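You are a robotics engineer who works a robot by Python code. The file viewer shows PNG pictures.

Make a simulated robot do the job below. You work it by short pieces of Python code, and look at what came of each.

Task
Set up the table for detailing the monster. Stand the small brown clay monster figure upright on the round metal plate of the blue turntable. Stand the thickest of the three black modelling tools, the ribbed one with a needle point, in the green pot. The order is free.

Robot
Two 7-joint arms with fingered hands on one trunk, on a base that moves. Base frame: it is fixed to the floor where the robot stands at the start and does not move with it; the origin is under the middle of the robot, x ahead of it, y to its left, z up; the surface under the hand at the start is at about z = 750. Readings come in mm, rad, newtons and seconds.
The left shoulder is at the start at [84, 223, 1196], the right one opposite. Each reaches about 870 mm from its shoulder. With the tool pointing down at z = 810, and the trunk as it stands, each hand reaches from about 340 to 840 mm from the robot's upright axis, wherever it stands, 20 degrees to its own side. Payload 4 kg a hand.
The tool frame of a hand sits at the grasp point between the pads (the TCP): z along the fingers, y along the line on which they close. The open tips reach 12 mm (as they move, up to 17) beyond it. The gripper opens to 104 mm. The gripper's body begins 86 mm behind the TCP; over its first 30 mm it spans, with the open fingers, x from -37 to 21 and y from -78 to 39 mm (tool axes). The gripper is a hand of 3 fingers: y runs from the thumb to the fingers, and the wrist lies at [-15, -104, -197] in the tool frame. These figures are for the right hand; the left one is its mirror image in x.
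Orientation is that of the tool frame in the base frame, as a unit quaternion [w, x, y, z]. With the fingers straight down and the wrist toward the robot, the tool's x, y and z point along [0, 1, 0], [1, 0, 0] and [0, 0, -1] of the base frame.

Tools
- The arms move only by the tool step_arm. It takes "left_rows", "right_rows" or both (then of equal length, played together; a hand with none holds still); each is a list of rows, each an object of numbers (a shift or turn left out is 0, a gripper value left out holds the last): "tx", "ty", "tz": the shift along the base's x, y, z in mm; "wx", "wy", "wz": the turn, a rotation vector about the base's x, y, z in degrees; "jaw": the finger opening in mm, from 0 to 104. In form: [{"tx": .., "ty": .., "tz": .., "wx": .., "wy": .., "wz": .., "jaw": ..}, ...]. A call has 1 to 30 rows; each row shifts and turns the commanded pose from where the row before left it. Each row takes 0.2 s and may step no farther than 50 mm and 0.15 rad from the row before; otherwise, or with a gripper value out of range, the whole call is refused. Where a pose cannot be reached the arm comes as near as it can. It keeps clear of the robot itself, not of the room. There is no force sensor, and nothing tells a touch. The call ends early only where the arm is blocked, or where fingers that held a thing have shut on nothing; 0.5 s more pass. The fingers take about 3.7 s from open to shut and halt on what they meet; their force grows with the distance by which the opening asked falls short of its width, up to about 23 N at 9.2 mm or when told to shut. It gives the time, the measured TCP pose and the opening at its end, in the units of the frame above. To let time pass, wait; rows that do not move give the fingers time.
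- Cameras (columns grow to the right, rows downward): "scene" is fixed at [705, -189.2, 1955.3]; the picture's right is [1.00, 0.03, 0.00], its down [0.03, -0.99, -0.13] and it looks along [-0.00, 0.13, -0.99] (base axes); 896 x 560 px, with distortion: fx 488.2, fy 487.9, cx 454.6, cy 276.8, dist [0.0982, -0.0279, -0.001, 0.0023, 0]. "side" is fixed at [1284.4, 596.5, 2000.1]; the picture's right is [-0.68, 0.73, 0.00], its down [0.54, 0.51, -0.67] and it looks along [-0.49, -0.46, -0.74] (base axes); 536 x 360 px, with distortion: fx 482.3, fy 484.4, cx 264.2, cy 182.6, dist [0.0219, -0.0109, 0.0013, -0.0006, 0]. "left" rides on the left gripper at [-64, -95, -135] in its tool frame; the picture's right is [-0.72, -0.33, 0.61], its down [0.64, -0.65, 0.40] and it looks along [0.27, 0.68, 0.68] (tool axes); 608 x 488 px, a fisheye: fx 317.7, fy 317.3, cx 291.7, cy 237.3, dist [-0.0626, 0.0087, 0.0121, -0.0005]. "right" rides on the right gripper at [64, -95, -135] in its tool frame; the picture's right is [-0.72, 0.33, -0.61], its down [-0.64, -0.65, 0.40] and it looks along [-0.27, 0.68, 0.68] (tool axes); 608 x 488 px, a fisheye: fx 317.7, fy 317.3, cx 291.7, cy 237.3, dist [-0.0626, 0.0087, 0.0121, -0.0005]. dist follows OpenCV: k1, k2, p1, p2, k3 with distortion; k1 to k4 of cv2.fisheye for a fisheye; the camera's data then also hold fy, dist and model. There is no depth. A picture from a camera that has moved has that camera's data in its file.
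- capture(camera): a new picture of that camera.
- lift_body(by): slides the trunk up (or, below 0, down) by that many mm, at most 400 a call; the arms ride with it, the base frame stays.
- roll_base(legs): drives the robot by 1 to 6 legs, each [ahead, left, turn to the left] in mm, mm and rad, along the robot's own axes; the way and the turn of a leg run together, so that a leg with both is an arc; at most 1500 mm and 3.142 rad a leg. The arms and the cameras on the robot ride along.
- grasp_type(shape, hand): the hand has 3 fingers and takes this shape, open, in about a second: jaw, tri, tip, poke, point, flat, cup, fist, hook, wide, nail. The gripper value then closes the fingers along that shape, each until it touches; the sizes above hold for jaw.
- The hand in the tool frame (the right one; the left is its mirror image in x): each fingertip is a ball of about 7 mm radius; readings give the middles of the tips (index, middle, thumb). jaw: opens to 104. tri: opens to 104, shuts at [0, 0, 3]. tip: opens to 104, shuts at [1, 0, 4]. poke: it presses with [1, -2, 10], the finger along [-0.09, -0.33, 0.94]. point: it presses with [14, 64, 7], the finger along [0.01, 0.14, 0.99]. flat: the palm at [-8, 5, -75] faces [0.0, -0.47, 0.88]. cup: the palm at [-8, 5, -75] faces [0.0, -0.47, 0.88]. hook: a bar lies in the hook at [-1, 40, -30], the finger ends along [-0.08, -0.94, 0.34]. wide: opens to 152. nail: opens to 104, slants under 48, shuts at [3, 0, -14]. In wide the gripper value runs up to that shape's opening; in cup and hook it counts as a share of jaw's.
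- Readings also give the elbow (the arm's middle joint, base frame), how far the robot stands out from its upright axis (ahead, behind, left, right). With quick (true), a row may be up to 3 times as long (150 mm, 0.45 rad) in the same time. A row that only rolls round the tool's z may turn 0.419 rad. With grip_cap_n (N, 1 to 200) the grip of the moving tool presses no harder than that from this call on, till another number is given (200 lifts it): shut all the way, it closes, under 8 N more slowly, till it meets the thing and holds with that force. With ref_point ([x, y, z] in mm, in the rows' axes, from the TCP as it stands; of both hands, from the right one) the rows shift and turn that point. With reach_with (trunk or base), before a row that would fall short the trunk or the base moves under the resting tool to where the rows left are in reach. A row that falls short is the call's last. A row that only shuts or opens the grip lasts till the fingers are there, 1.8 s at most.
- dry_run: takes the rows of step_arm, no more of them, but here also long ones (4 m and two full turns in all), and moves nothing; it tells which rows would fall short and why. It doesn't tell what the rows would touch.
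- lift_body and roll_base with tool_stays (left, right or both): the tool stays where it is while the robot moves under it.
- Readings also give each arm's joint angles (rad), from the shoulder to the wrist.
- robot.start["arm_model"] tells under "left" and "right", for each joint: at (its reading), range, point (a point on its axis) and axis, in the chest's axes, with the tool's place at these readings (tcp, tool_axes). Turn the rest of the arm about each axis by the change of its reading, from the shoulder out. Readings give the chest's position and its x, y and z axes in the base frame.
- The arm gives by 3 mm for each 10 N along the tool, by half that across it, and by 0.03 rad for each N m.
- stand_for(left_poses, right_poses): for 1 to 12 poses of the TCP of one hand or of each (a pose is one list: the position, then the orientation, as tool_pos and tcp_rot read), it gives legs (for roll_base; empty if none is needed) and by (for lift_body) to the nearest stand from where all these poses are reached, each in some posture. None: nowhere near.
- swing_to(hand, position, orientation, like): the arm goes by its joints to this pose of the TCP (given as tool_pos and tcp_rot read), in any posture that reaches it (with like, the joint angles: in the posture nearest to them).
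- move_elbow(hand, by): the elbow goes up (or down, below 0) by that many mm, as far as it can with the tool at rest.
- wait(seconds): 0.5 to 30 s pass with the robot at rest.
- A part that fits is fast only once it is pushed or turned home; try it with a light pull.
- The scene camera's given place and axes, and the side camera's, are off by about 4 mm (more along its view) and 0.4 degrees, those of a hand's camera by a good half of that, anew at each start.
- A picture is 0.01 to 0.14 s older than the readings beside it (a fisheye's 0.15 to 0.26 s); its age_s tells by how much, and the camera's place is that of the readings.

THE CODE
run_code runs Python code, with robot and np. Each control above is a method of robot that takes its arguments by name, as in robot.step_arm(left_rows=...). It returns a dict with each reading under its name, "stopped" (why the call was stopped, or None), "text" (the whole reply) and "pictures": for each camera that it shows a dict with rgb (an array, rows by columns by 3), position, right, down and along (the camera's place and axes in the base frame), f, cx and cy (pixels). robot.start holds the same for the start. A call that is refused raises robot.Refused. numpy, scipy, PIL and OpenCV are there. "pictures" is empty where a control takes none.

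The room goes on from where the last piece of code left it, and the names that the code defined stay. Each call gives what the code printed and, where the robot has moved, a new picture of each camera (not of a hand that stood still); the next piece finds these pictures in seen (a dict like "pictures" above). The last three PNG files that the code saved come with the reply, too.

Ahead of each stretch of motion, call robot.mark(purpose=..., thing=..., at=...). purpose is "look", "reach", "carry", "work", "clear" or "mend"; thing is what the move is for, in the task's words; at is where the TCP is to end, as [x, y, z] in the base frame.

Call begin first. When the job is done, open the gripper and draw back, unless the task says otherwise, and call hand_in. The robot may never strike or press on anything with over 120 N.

Request:
begin()

```text
The code runs in /workdir/runs/start0.
clock: 0.0
left_tool_pos: [507.9, 218.4, 1066.0]
left_tcp_rot: [0.0, 0.707, 0.707, 0.0]
left_finger_gap: 103.4
left_shape: jaw
left_fingertips: [[-6.6, 58.4, 3.1], [10.7, 58.9, 3.9], [0.3, -58.1, 1.1]]
left_joint angles: [0.745, 1.121, -0.36, 2.276, 1.011, -1.707, 0.981]
left_elbow: [257.7, 485.7, 1123.6]
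right_tool_pos: [581.0, -189.8, 1125.8]
right_tcp_rot: [-0.001, 0.707, 0.707, -0.001]
right_finger_gap: 103.8
right_shape: jaw
right_fingertips: [[6.2, 58.7, 2.7], [-11.5, 59.5, 3.6], [0.1, -59.5, 2.3]]
right_joint angles: [1.11, 1.059, -0.581, 1.965, 1.079, -1.681, 0.934]
right_elbow: [316.5, -445.3, 1182.6]
trunk travel left (down, up): [-606.0, 334.0]
robot x, y, heading: [1.1, -2.0, 0.0]
stands out: [657.0, 306.0, 561.0, 524.0]
chest position: [3.1, 1.2, 1189.0]
chest axes: [[1.0, 0.0, -0.0026], [0.0, 1.0, -0.0002], [0.0026, 0.0002, 1.0]]
at 0 s; pictures: scene, right, left, side
```

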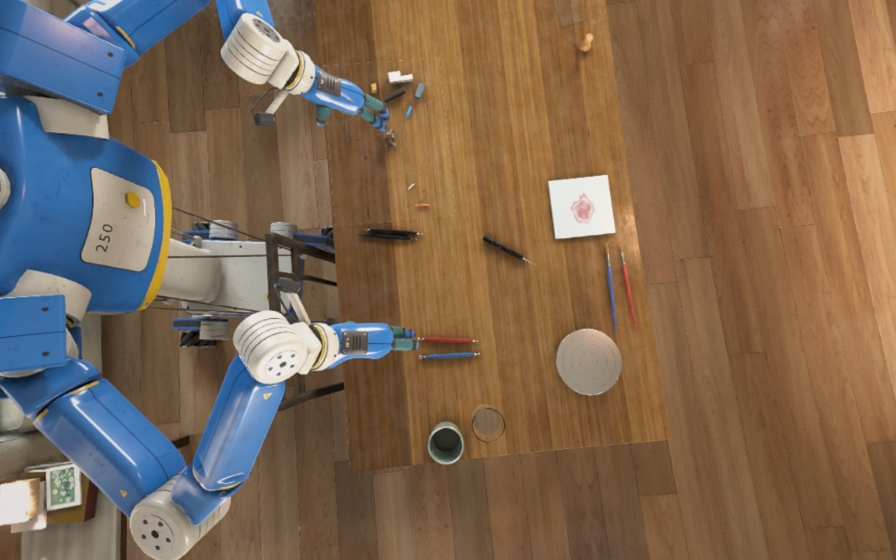

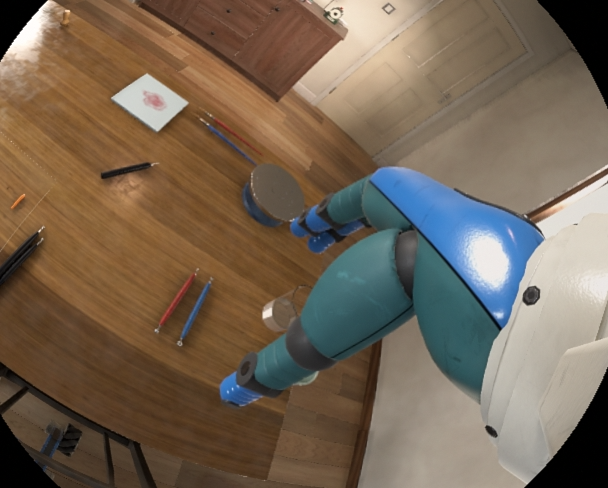

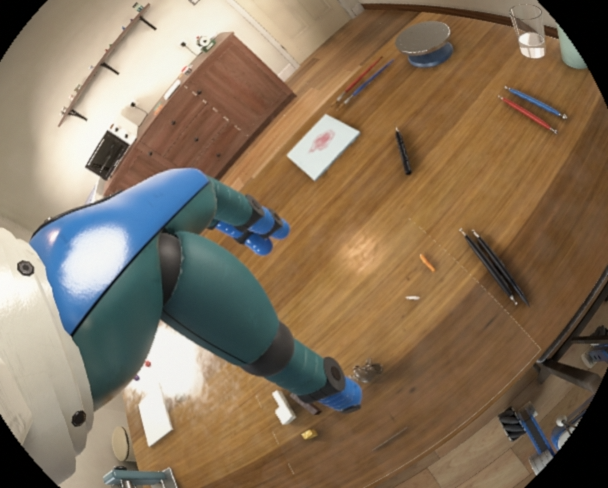

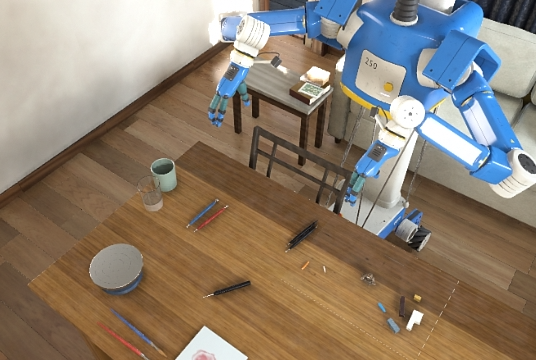

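```python
from PIL import Image
import cv2, os
print(robot.start.keys())
P=robot.start['pictures']
for k,v in P.items():
    print(k,{a:(b if a!='rgb' else b.shape) for a,b in v.items()})
def crop(pic,x0,y0,x1,y1,s,name):
    im=Image.fromarray(pic['rgb']).crop((x0,y0,x1,y1)).resize(((x1-x0)*s,(y1-y0)*s),Image.BICUBIC); im.save(name)
crop(P['scene'],350,60,550,280,5,'a.png')
crop(P['left'],260,220,560,460,4,'b.png')
crop(P['side'],180,190,460,350,4,'c.png')
print(robot.start['arm_model'])
print(os.listdir('.'))
```

```text
dict_keys(['stopped', 'text', 'clock', 'left_tool_pos', 'left_tcp_rot', 'left_finger_gap', 'left_shape', 'left_fingertips', 'left_joint angles', 'left_elbow', 'right_tool_pos', 'right_tcp_rot', 'right_finger_gap', 'right_shape', 'right_fingertips', 'right_joint angles', 'right_elbow', 'trunk travel left (down, up)', 'robot x, y, heading', 'stands out', 'chest position', 'chest axes', 'pictures', 'arm_model'])
scene {'position': array([ 705. , -189.2, 1955.3]), 'right': array([0.9995, 0.0322, 0.    ]), 'down': array([ 0.032 , -0.9913, -0.1276]), 'along': array([-0.0041,  0.1275, -0.9918]), 'f': 488.2, 'cx': 454.6, 'cy': 276.8, 'fy': 487.9, 'dist': array([ 0.0982, -0.0279, -0.001 ,  0.0023,  0.    ]), 'model': 'radial', 'age_s': 0.062, 'rgb': (560, 896, 3)}
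right {'position': array([ 487.2, -122.8, 1262.6]), 'right': array([ 0.3255, -0.7187,  0.6144]), 'down': array([-0.6528, -0.6409, -0.4038]), 'along': array([ 0.684 , -0.2696, -0.6779]), 'f': 317.7, 'cx': 291.7, 'cy': 237.3, 'fy': 317.3, 'dist': array([-0.0626,  0.0087,  0.0121, -0.0005]), 'model': 'fisheye', 'age_s': 0.225, 'rgb': (488, 608, 3)}
left {'position': array([ 411.8,  153.4, 1200.7]), 'right': array([-0.3265, -0.7195, -0.6129]), 'down': array([-0.6531,  0.6405, -0.4039]), 'along': array([ 0.6832,  0.2685, -0.6791]), 'f': 317.7, 'cx': 291.7, 'cy': 237.3, 'fy': 317.3, 'dist': array([-0.0626,  0.0087,  0.0121, -0.0005]), 'model': 'fisheye', 'age_s': 0.165, 'rgb': (488, 608, 3)}
side {'position': array([1284.4,  596.5, 2000.1]), 'right': array([-0.6822,  0.7312,  0.    ]), 'down': array([ 0.5418,  0.5055, -0.6715]), 'along': array([-0.491 , -0.4581, -0.741 ]), 'f': 482.3, 'cx': 264.2, 'cy': 182.6, 'fy': 484.4, 'dist': array([ 0.0219, -0.0109,  0.0013, -0.0006,  0.    ]), 'model': 'radial', 'age_s': 0.052, 'rgb': (360, 536, 3)}
{'left': {'at': [0.74491, 1.12068, -0.36024, 2.27556, 1.01107, -1.70623, 0.98175], 'range': [[-1.15192, 2.96706], [-0.40143, 2.56563], [-2.56563, 2.56563], [0.03491, 2.51327], [-2.86234, 2.86234], [-2.00713, 2.00713], [-3.00197, 3.00197]], 'point': [[67.0, 154.8, 1.1], [81.0, 223.2, 6.3], [125.4, 304.5, -18.7], [254.9, 483.4, -66.6], [318.8, 411.4, -20.5], [396.4, 232.1, 75.3], [429.7, 232.1, 31.5]], 'axis': [[0.0008, -0.9553, -0.2957], [0.7335, -0.2004, 0.6495], [-0.4629, -0.847, 0.2613], [0.2072, -0.39, -0.8972], [-0.3566, 0.8239, -0.4405], [-0.662, -0.5556, -0.5031], [-0.605, -0.0001, 0.7962]], 'slides': [False, False, False, False, False, False, False], 'tcp': [501.6, 217.0, -121.5], 'tool_axes': [[-0.0001, 1.0, 0.0001], [1.0, 0.0001, 0.004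], [0.004, 0.0001, -1.0]]}, 'right': {'at': [1.10951, 1.05941, -0.58067, 1.96611, 1.07879, -1.68075, 0.9334], 'range': [[-1.15192, 2.96706], [-0.40143, 2.56563], [-2.56563, 2.56563], [0.03491, 2.51327], [-2.86234, 2.86234], [-2.00713, 2.00713], [-3.00197, 3.00197]], 'point': [[67.0, -155.2, 1.0], [85.5, -221.8, 12.0], [147.8, -294.1, 2.1], [314.6, -446.3, -7.9], [382.2, -379.0, 39.9], [470.2, -205.1, 136.7], [503.5, -205.1, 92.9]], 'axis': [[-0.0008, -0.9554, 0.2954], [-0.4429, -0.2645, -0.8567], [0.6497, -0.7532, -0.1033], [-0.2737, -0.3585, 0.8925], [0.4044, 0.799, 0.445], [0.6399, -0.5949, 0.4865], [0.6052, -0.0002, -0.7961]], 'slides': [False, False, False, False, False, False, False], 'tcp': [575.5, -190.0, -60.1], 'tool_axes': [[-0.0001, 1.0, -0.0003], [1.0, 0.0002, 0.0042], [0.0042, -0.0003, -1.0]]}}
['now.json', '.link', '.new', 'a.png', '.mark', 'c.png', '.shown', 'printed.txt', 'pics', 'b.png']
at 0 s; pictures: a.png, b.png, c.png
```

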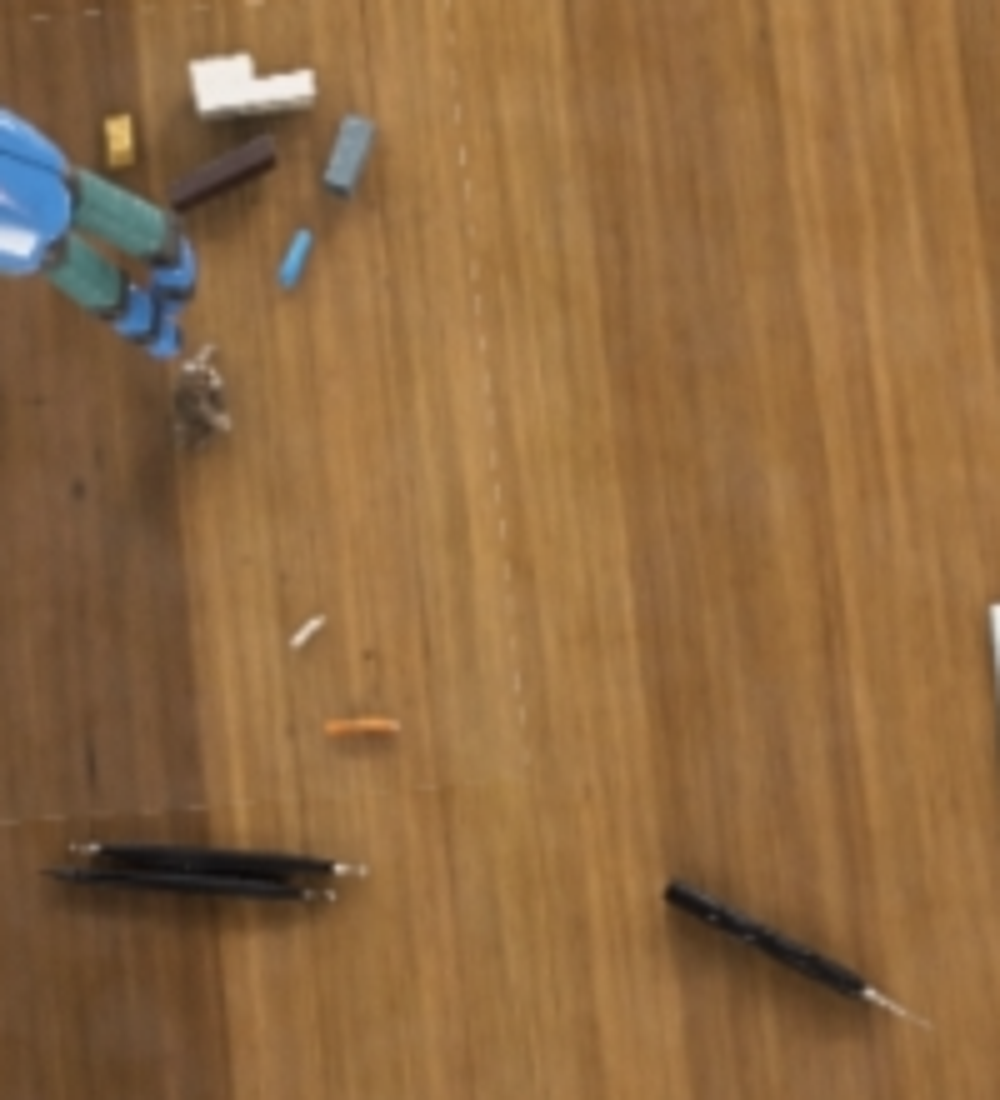

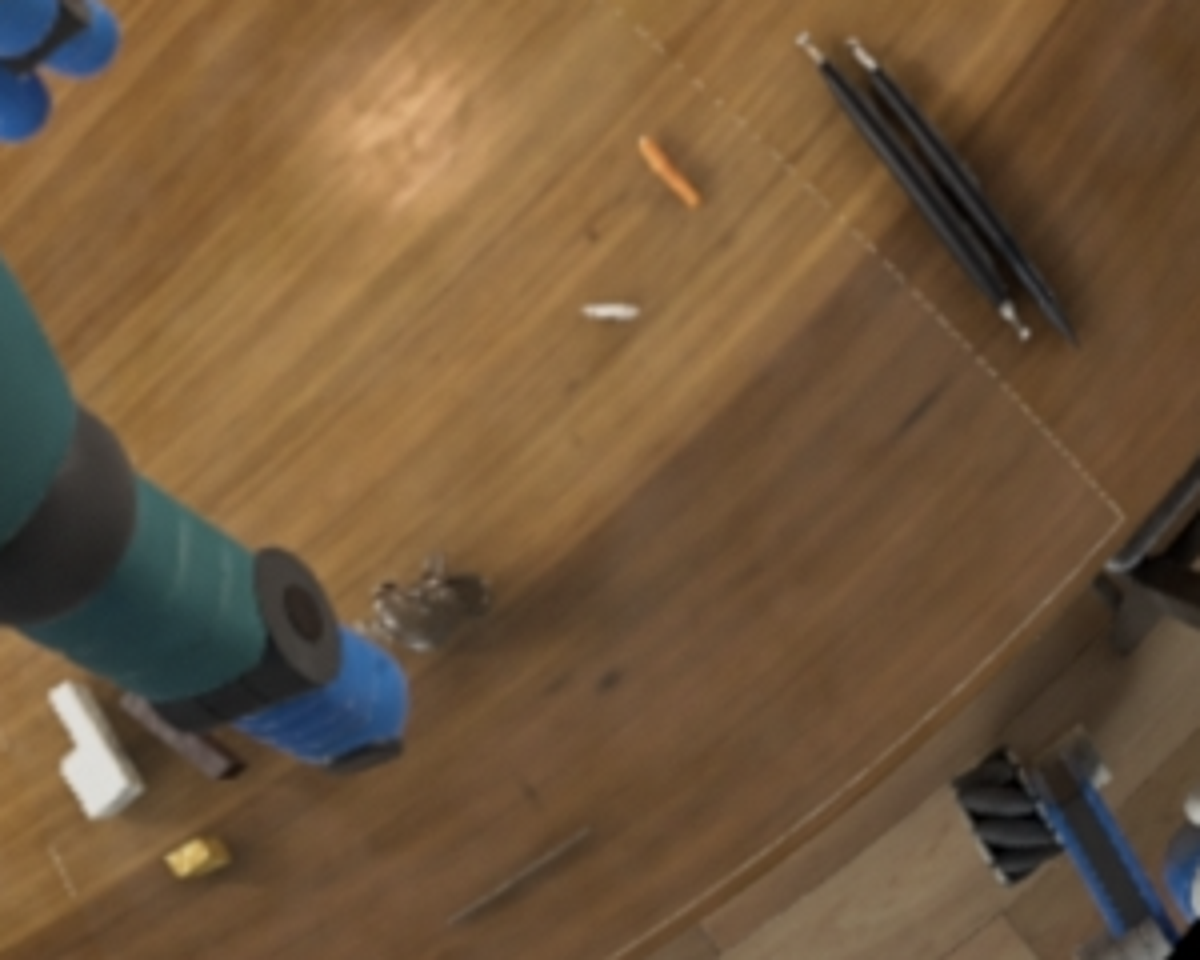

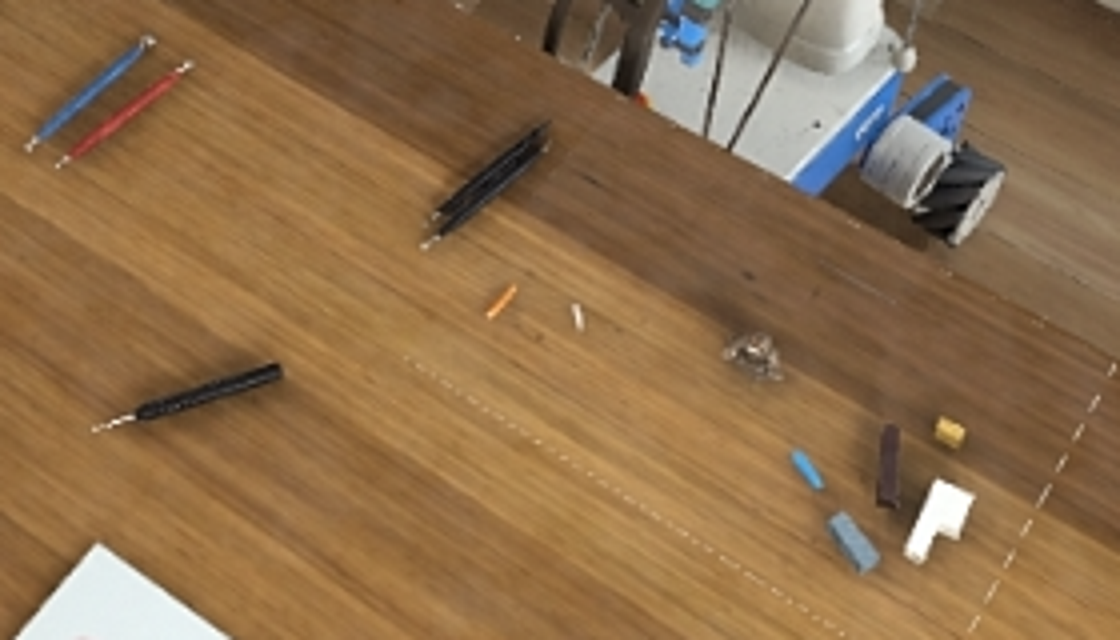

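```python
from scipy.spatial.transform import Rotation as Rot
def K(p): return np.array([[p['f'],0,p['cx']],[0,p['fy'],p['cy']],[0,0,1.]])
def ray(p,u,v):
    pt=np.array([[[u,v]]],float)
    if p['model']=='fisheye':
        x=(u-p['cx'])/p['f']; y=(v-p['cy'])/p['fy']; td=np.hypot(x,y); k=p['dist']; t=td
        for _ in range(30):
            f=t*(1+k[0]*t**2+k[1]*t**4+k[2]*t**6+k[3]*t**8)-td
            df=1+3*k[0]*t**2+5*k[1]*t**4+7*k[2]*t**6+9*k[3]*t**8
            t-=f/df
        c=np.array([np.sin(t)*x/td,np.sin(t)*y/td,np.cos(t)])
    else:
        n=cv2.undistortPoints(pt,K(p),np.array(p['dist']))[0,0]; c=np.array([n[0],n[1],1])
    d=c[0]*p['right']+c[1]*p['down']+c[2]*p['along']
    return np.array(p['position'],float),d/np.linalg.norm(d)
def proj(p,X):
    X=np.array(X,float)-p['position']; c=np.array([X@p['right'],X@p['down'],X@p['along']])
    if p['model']=='fisheye':
        r=np.hypot(c[0],c[1]); t=np.arctan2(r,c[2]); k=p['dist']
        td=t*(1+k[0]*t**2+k[1]*t**4+k[2]*t**6+k[3]*t**8)
        return np.array([p['cx']+p['f']*td*c[0]/r,p['cy']+p['fy']*td*c[1]/r])
    return cv2.projectPoints(c[None],np.zeros(3),np.zeros(3),K(p),np.array(p['dist']))[0][0,0]
def onz(p,u,v,z):
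    o,d=ray(p,u,v); return o+d*(z-o[2])/d[2]
def tri(*obs):
    A=np.zeros((3,3));b=np.zeros(3);R=[]
    for p,u,v in obs:
        o,d=ray(p,u,v);M=np.eye(3)-np.outer(d,d);A+=M;b+=M@o;R.append((o,d,M))
    X=np.linalg.solve(A,b)
    return X.round(1),[round(float(np.linalg.norm(M@(X-o))),1) for o,d,M in R]
from PIL import ImageDraw
def cropg(pic,x0,y0,x1,y1,s,name=None,pts=[],step=10,gain=1.0):
    a=pic['rgb']
    if gain!=1: a=(255*np.clip((a/255.)**(1/gain),0,1)).astype(np.uint8)
    im=Image.fromarray(a).crop((x0,y0,x1,y1)).resize(((x1-x0)*s,(y1-y0)*s),Image.BICUBIC)
    d=ImageDraw.Draw(im)
    for x in range((x0//step+1)*step,x1,step):
        X=(x-x0+.5)*s; d.line([X,0,X,8],fill='yellow'); d.text((X+2,8),str(x),fill='yellow')
    for y in range((y0//step+1)*step,y1,step):
        Y=(y-y0+.5)*s; d.line([0,Y,8,Y],fill='yellow'); d.text((10,Y-4),str(y),fill='yellow')
    for X in pts:
        u,v=proj(pic,X); U=(u-x0+.5)*s;V=(v-y0+.5)*s; d.ellipse([U-2,V-2,U+2,V+2],fill='cyan')
    if name: im.save(name)
    return im
def mosaic(ims,name):
    W=sum(i.width for i in ims);H=max(i.height for i in ims);m=Image.new('RGB',(W,H));x=0
    for i in ims: m.paste(i,(x,0));x+=i.width
    m.save(name)
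S,D,L,R=P['scene'],P['side'],P['left'],P['right']
mosaic([cropg(S,372,120,412,160,12,gain=1.3),cropg(D,348,260,388,300,12,gain=1.3),cropg(L,346,350,390,394,12,gain=1.3)],'a.png')
mosaic([cropg(S,410,310,640,480,4,step=20),cropg(D,70,140,200,310,4,step=20)],'b.png')
mosaic([cropg(R,90,140,180,200,8,gain=1.5),cropg(L,380,115,430,185,8,gain=1.5)],'c.png')
print('orange',tri((S,422.2,205),(D,305,265),(L,427.3,262.5),(R,18,201)))
print('white',tri((S,411.2,186),(D,324,268.7),(L,412.3,297.5)))
print('monster',tri((S,390,139.5),(D,368,278.5),(L,366,372)))
print('tool butt',tri((S,484,237.3),(D,250,282.5),(L,409,174),(R,101,176)))
print('tool neck',tri((S,522.3,257.8),(D,213.5,293),(L,398,133),(R,150,165)))
```

```text
orange (array([620.6, 146.2, 761.7]), [8.2, 2.2, 3.4, 5.1])
white (array([589.2, 195.4, 758.7]), [7.0, 3.0, 5.4])
monster (array([531.4, 311.6, 766.1]), [7.0, 3.0, 5.2])
tool butt (array([775.8,  68.5, 762.4]), [6.6, 2.6, 3.6, 4.0])
tool neck (array([871.7,  18.3, 764.7]), [6.6, 3.8, 4.5, 3.6])
at 0 s; pictures: a.png, b.png, c.png
```

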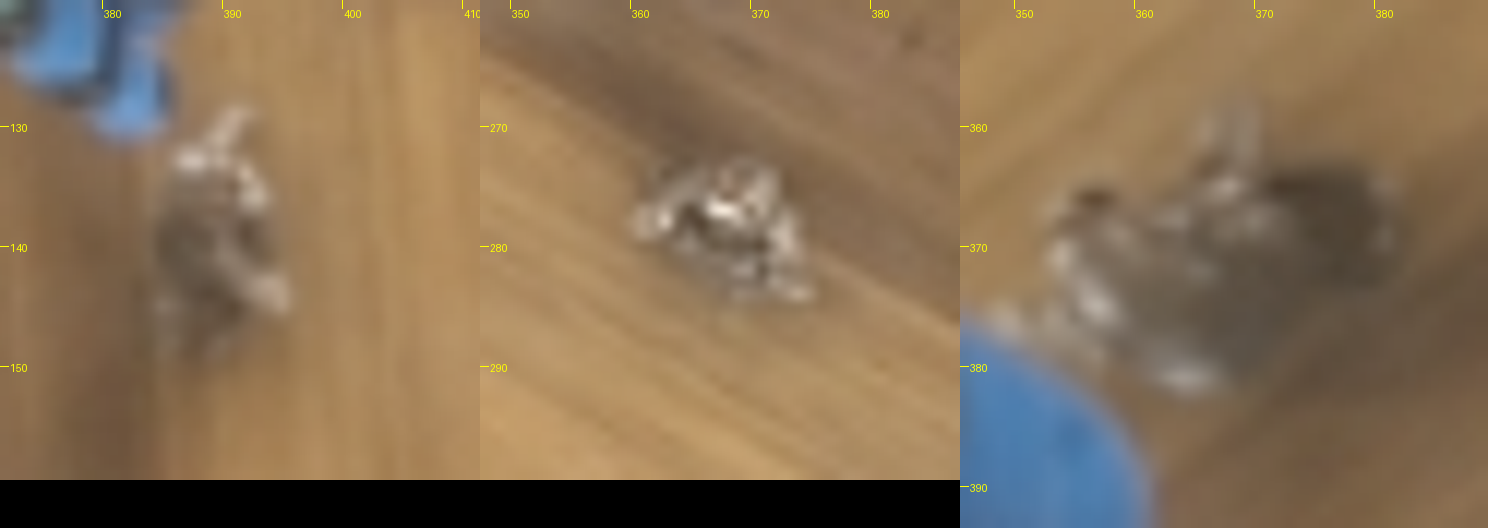

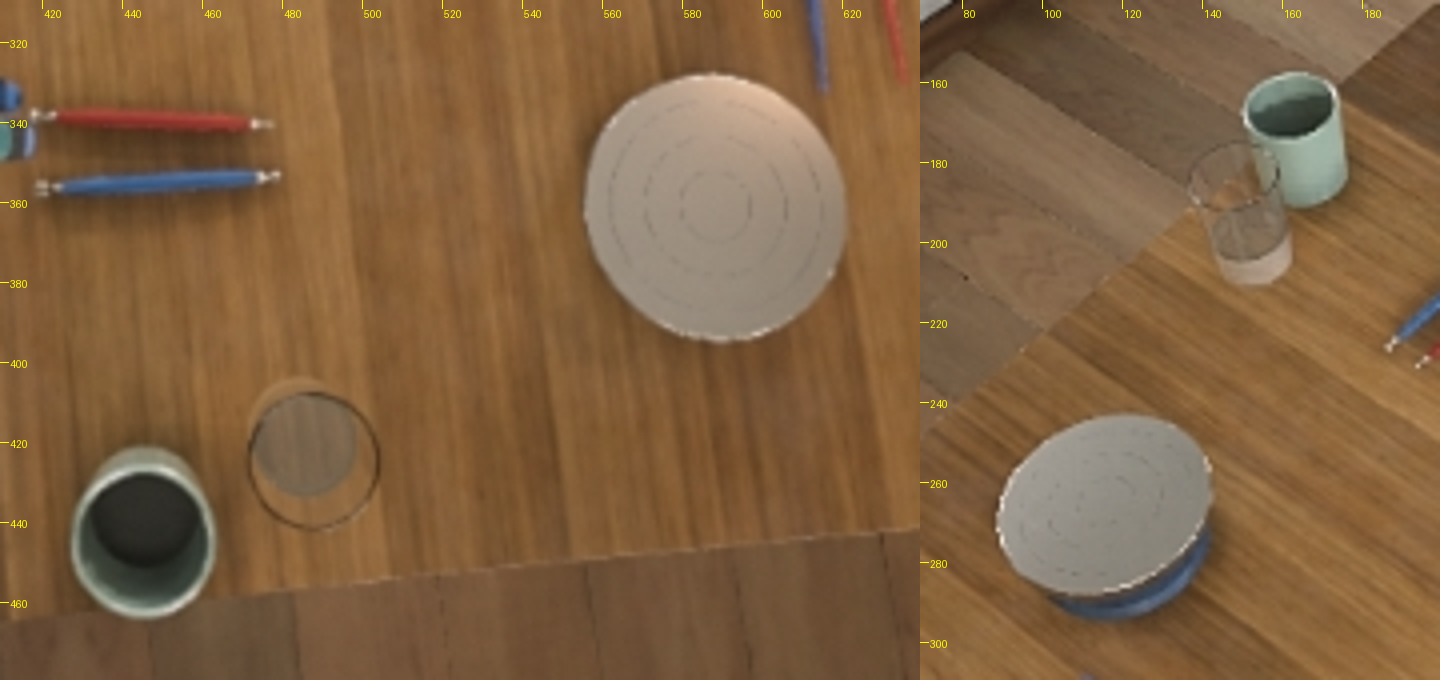

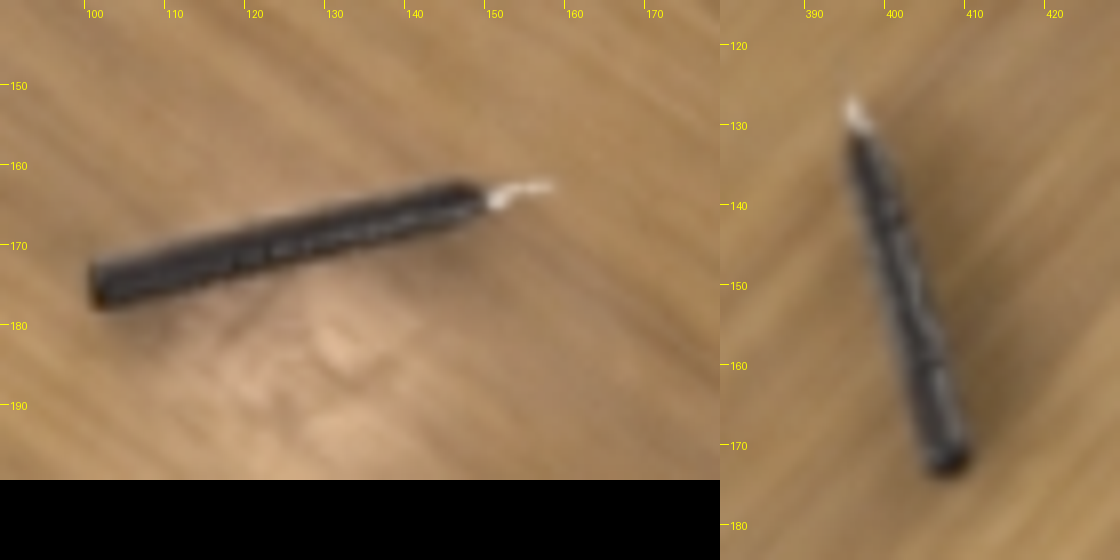

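```python
def avg(cam,n=5):
    ps=[robot.capture(camera=cam)['pictures'][cam] for _ in range(n)]
    p=dict(ps[-1]); p['rgb']=np.mean([q['rgb'].astype(float) for q in ps],0).round().astype(np.uint8); return p
S,D,L,R=[avg(c,4) for c in ['scene','side','left','right']]
print(L['position'],P['left']['position'],R['position'],P['right']['position'])
cropg(R,0,60,340,400,4,'a.png',step=20)
cropg(L,270,0,608,320,4,'b.png',step=20)
cropg(S,350,160,650,400,5,'c.png',step=20)
```

```text
[ 411.8  153.4 1200.7] [ 411.8  153.4 1200.7] [ 487.2 -122.8 1262.6] [ 487.2 -122.8 1262.6]
at 0 s; pictures: a.png, b.png, c.png
```

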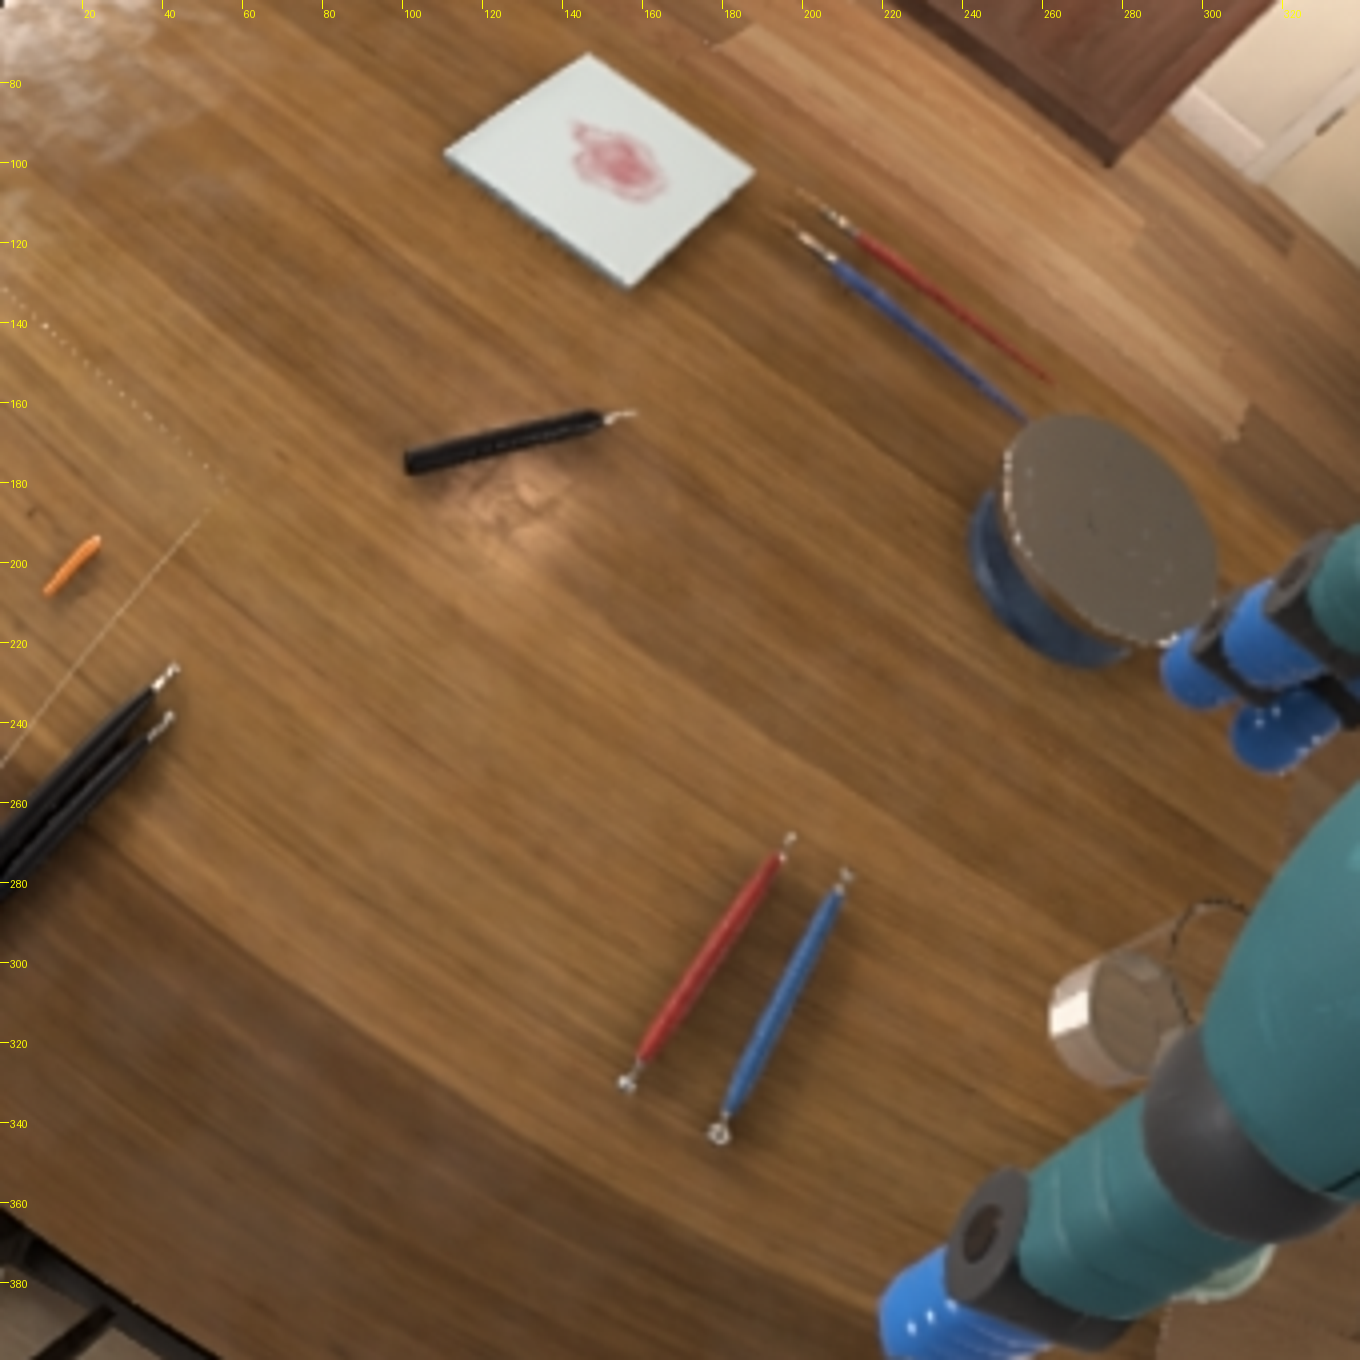

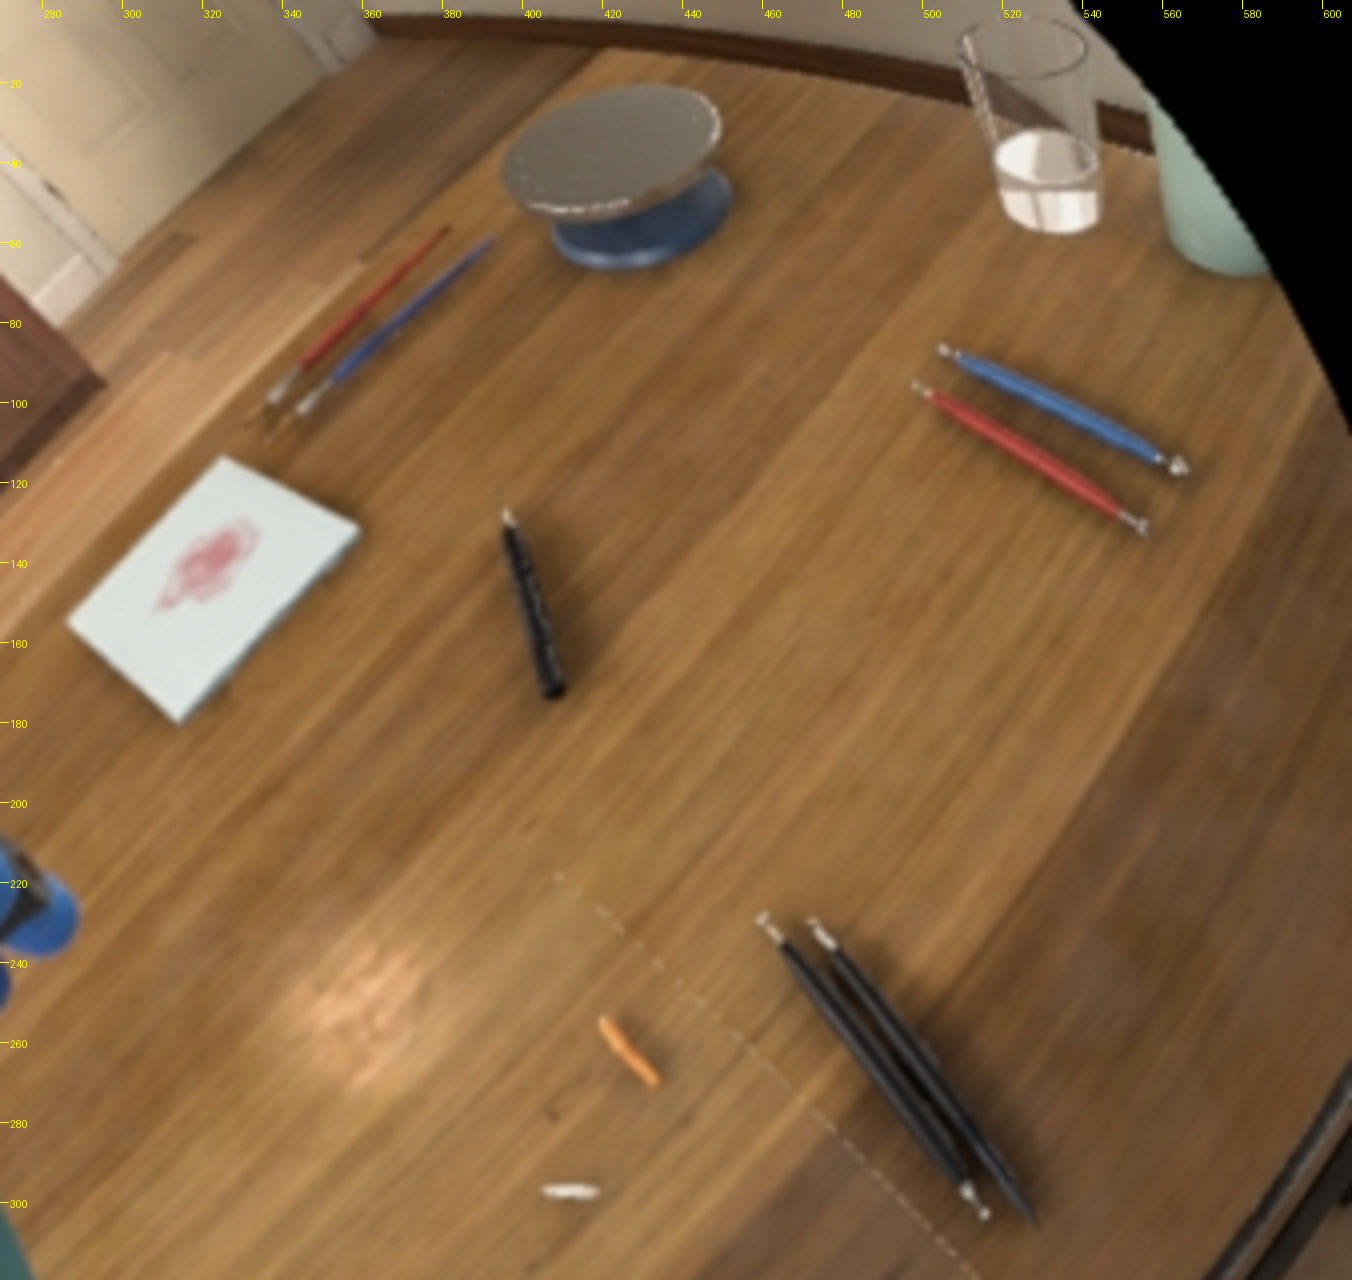

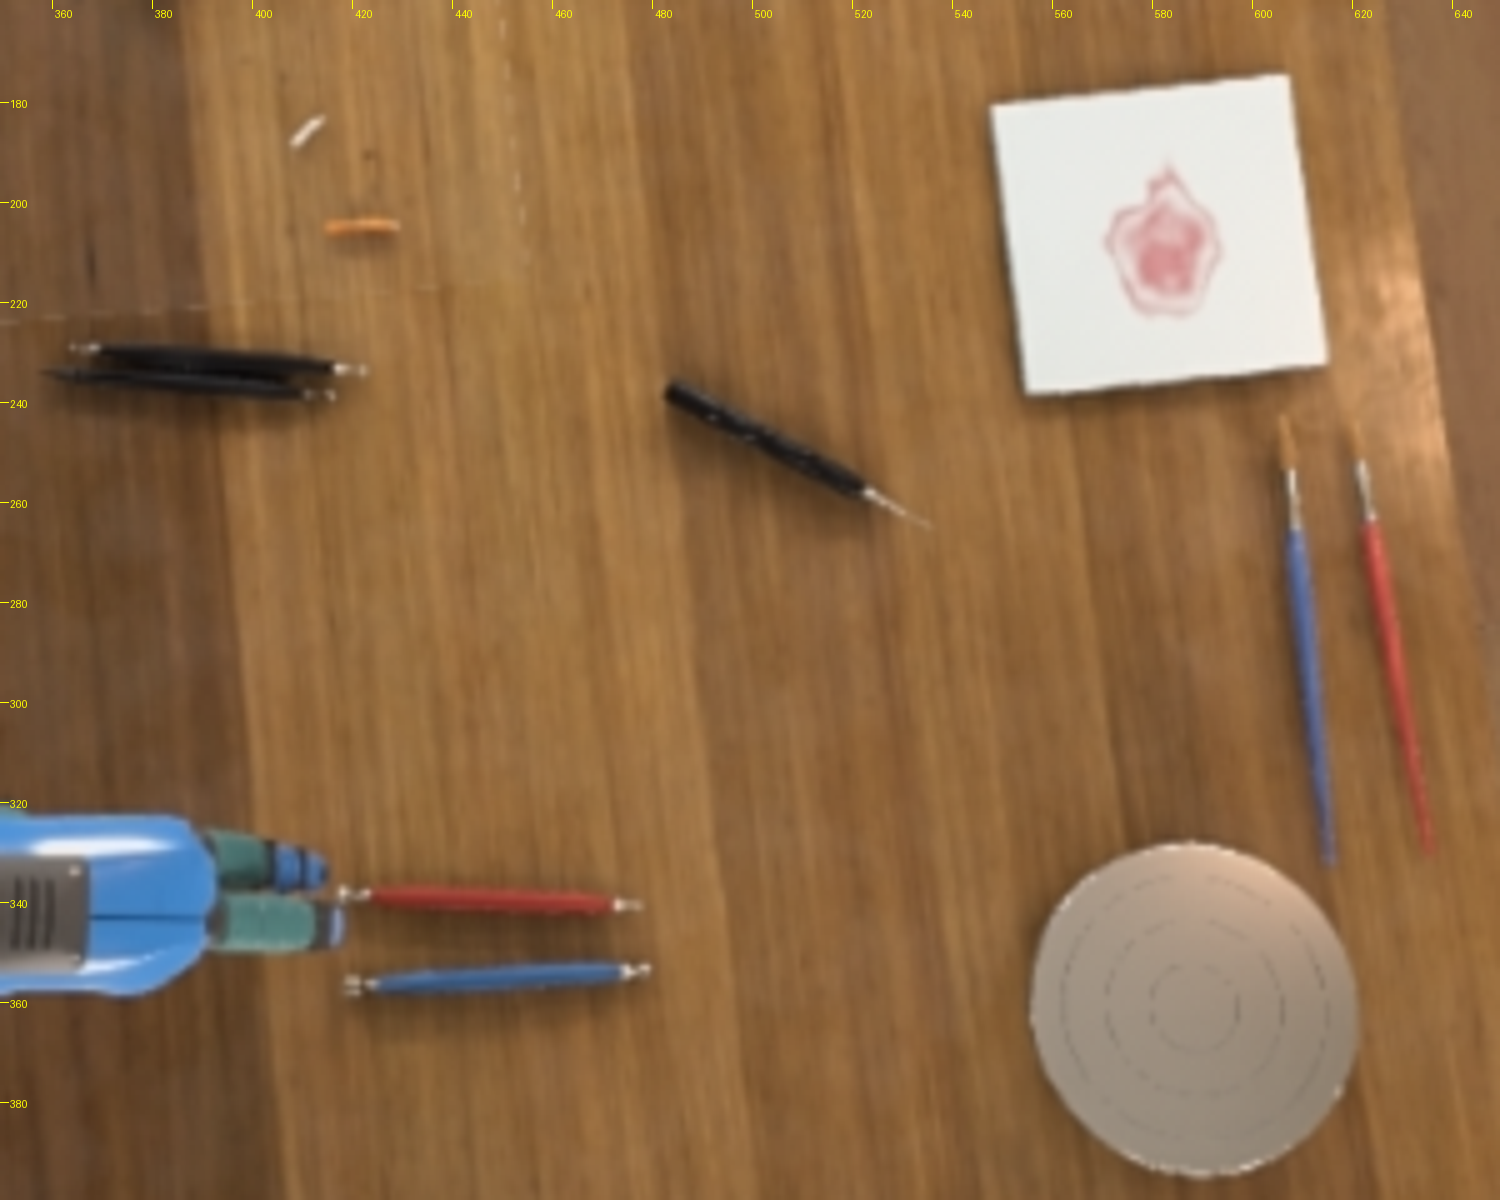

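```python
from scipy.optimize import least_squares
def px(x0,y0,s,d): return {k:(x0+v[0]/s-.5,y0+v[1]/s-.5) for k,v in d.items()}
oD=px(180,190,4,dict(bn=(148,41),bf=(29,147),rn=(187,66),rf=(59,165),kf=(424,245),o=(502,301),w=(577,316),butt=(281,371),neck=(136,413),yel=(950,432),lb=(807,470)))
oS=px(350,160,5,dict(w=(307,131),o=(362,226),kf=(362,371),kn=(74,348),rn=(345,893),rf=(637,906),bn=(352,985),bf=(645,969),A=(991,105),B=(1289,74),C=(1328,362),D=(1027,394),butt=(668,388),neck=(865,491)))
oS.update(px(350,60,5,dict(yel=(119,140),lb=(295,259))))
oR=px(0,60,4,dict(o=(72,566),kf=(174,668),rn=(626,1083),rf=(790,838),bn=(719,1133),bf=(846,875),A=(444,152),B=(588,52),C=(756,172),D=(629,287),butt=(405,464),neck=(603,418)))
oL=px(270,0,4,dict(o=(629,1051),w=(570,1191),kf=(762,918),kn=(984,1213),rn=(1143,527),rf=(917,385),bn=(1179,466),bf=(943,349),A=(178,722),B=(67,621),C=(223,456),D=(360,527),butt=(554,692),neck=(510,527)))
oL.update(px(260,220,4,dict(yel=(197,858))))
def corr(p,c):
    # c: shift(3) & rotvec(3, deg) in camera's own axes
    q=dict(p); M=np.array([p['right'],p['down'],p['along']]).T
    q['position']=np.array(p['position'])+M@c[:3]; M2=M@Rot.from_rotvec(np.radians(c[3:])).as_matrix()
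    q['right'],q['down'],q['along']=M2.T; return q
views=[('scene',S,oS),('side',D,oD),('left',L,oL),('right',R,oR)]
cams=['scene','side','left','right']
def BA(views,fixed=[]):
    names=sorted({k for _,_,o in views for k in o if sum(k in v[2] for v in views)>1})
    X0=[tri(*[(p,*o[n]) for _,p,o in views if n in o])[0] for n in names]
    def f(x):
        C=dict(zip(cams,x[:24].reshape(4,6))); X=dict(zip(names,x[24:].reshape(-1,3))); r=[]
        for c,p,o in views:
            q=corr(p,C[c])
            for n,uv in o.items():
                if n in X: r+=list((proj(q,X[n])-uv)/0.45)
        for c,p,Xf,uv in fixed: r+=list((proj(corr(p,C[c]),Xf)-uv)/1.5)
        for c in cams:
            s=np.array([3,3,5,.3,.3,.3]) if c in('scene','side') else np.array([1.7,1.7,2.2,.18,.18,.18])
            r+=list(C[c]/s)
        return np.array(r)
    s=least_squares(f,np.r_[np.zeros(24),np.ravel(X0)])
    print('rms',np.sqrt(np.mean(s.fun**2)))
    return dict(zip(cams,s.x[:24].reshape(4,6))),dict(zip(names,s.x[24:].reshape(-1,3)))
np.set_printoptions(precision=2,suppress=True)
C,X=BA(views)
for k in C: print(k,C[k])
for k in X: print(k,X[k])
Sc,Dc,Lc,Rc=[corr(p,C[c]) for c,p,_ in views]
def Rq(q): return Rot.from_quat([q[1],q[2],q[3],q[0]])
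def tips(r,h): return [np.array(r[h+'_tool_pos'])+Rq(r[h+'_tcp_rot']).apply(t) for t in r[h+'_fingertips']]
mosaic([cropg(Rc,200,190,360,420,4,pts=tips(robot.start,'right'),step=20),cropg(Lc,220,190,380,420,4,pts=tips(robot.start,'left'),step=20)],'a.png')
mosaic([cropg(S,372,120,412,160,12,gain=1.3),cropg(D,348,260,388,300,12,gain=1.3),cropg(L,346,350,390,394,12,gain=1.3)],'b.png')
print('plate',tri((Sc,588.3,361.1),(Dc,115.8,265.3),(Lc,422.5,36.5)))
print('pot',tri((Sc,445.4,445),(Dc,162.3,165.5)))
print('glass',tri((Sc,488,424.6),(Dc,148,183.3),(Lc,525,11)))
```

```text
rms 0.3693356370017634
scene [ 1.53 -0.61 -1.85  0.19  0.46  0.22]
side [ 0.05  0.53  1.19 -0.15  0.05 -0.17]
left [ 0.53 -0.47  1.32 -0.04  0.02 -0.1 ]
right [-0.16  0.34 -2.19 -0.04 -0.06 -0.  ]
A [938.78 220.34 762.07]
B [1085.88  239.25  762.99]
C [1104.73   92.33  762.7 ]
D [957.2   72.9  763.16]
bf [ 773.04 -215.76  761.29]
bn [ 633.04 -227.18  762.01]
butt [779.57  71.39 762.26]
kf [627.25  75.97 762.4 ]
kn [482.63  82.69 761.07]
lb [581.2  393.78 757.85]
neck [876.85  21.07 764.86]
o [623.65 149.56 759.75]
rf [ 768.78 -184.99  761.24]
rn [ 627.49 -183.95  760.46]
w [594.37 198.69 758.67]
yel [489.89 451.35 762.44]
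plate (array([1022.6, -225. ,  809.4]), [1.1, 1.7, 1.3])
pot (array([ 699.7, -411. ,  845.7]), [1.1, 1.1])
glass (array([ 790.2, -363.4,  865.5]), [0.9, 1.3, 1.1])
at 0 s; pictures: a.png, b.png
```

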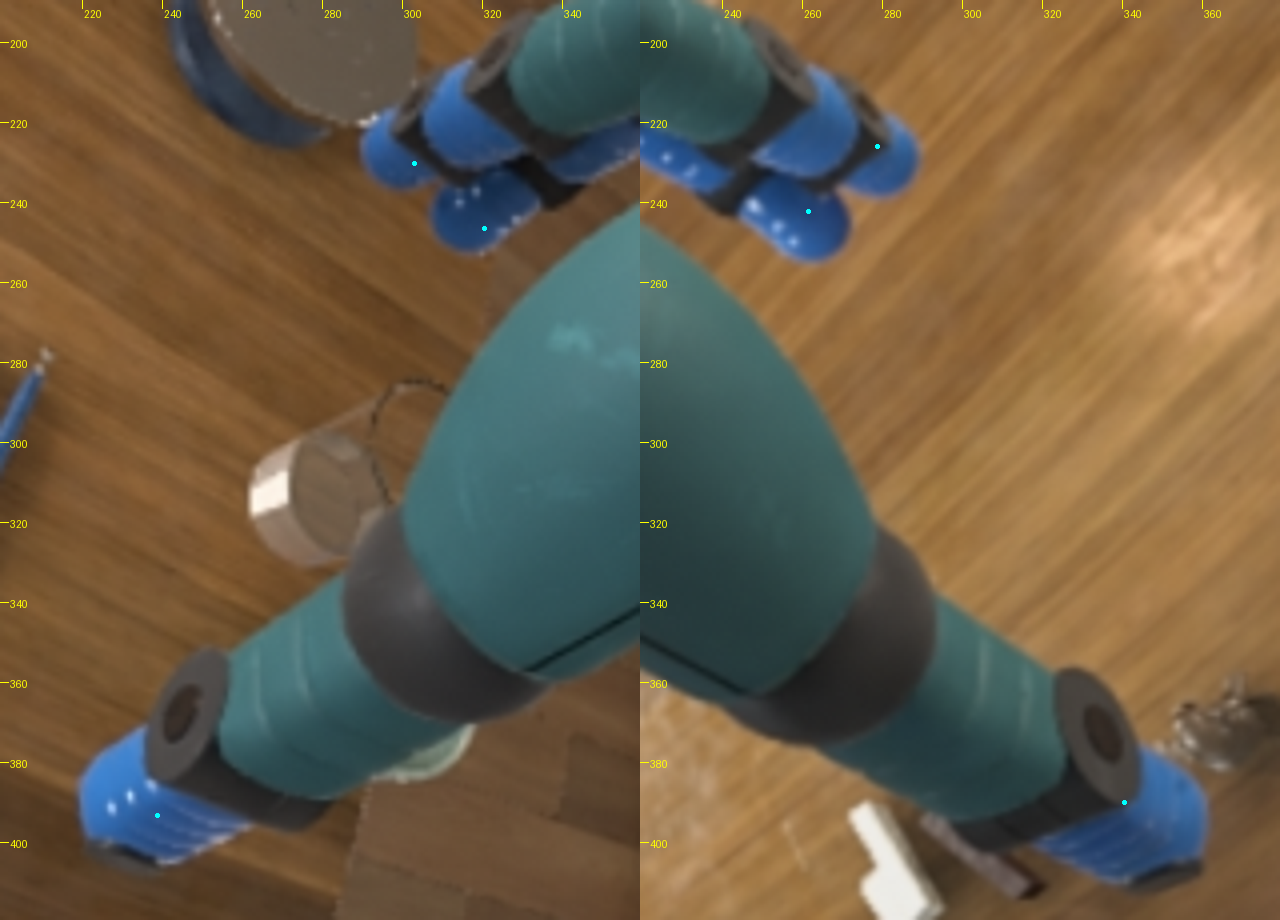

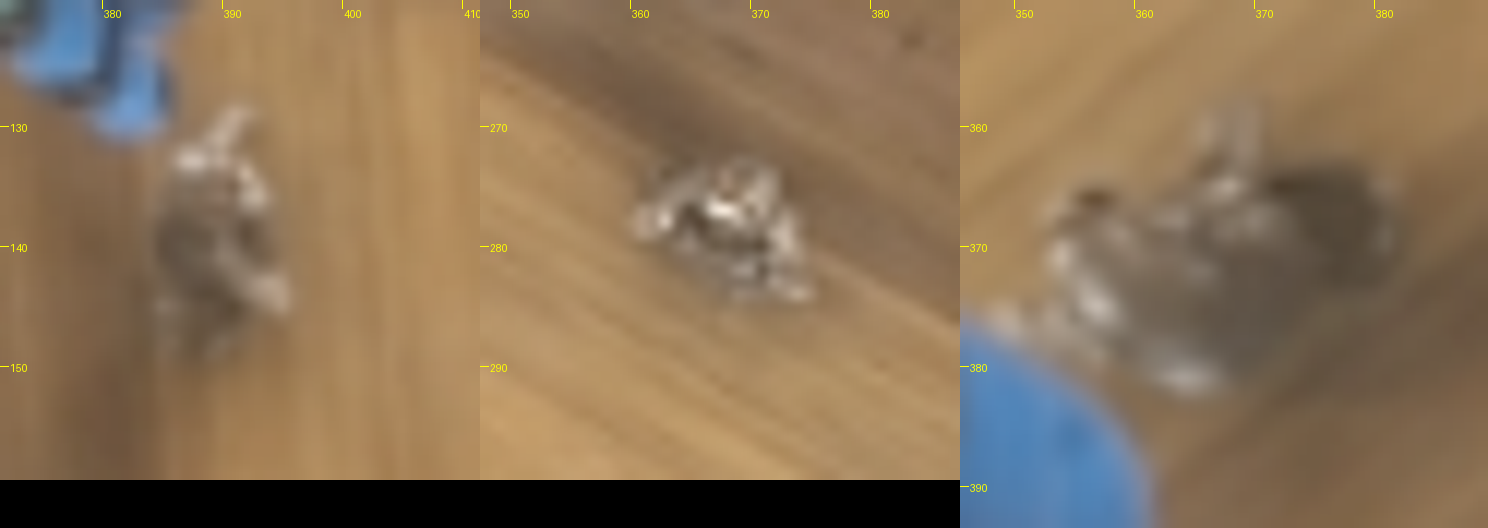

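```python
cropg(S,150,190,420,490,4,'a.png',step=20,gain=1.5)
cropg(D,170,20,450,270,5,'b.png',step=20,gain=1.5)
cropg(S,0,380,250,560,4,'c.png',step=20,gain=1.3)
for uv in [(0,200),(100,132),(215,58)]: print('wall',onz(Dc,*uv,0))
for uv in [(352,471),(669,440),(314,0),(606,0)]: print('table',onz(Sc,*uv,755))
```

```text
wall [ 1025.59 -1578.62     0.  ]
wall [  350.32 -1649.51     0.  ]
wall [ -675.67 -1718.88    -0.  ]
table [ 485.04 -491.42  755.  ]
table [1219.18 -399.    755.  ]
table [326.67 681.72 755.  ]
table [1082.12  703.91  755.  ]
at 0 s; pictures: a.png, b.png, c.png
```

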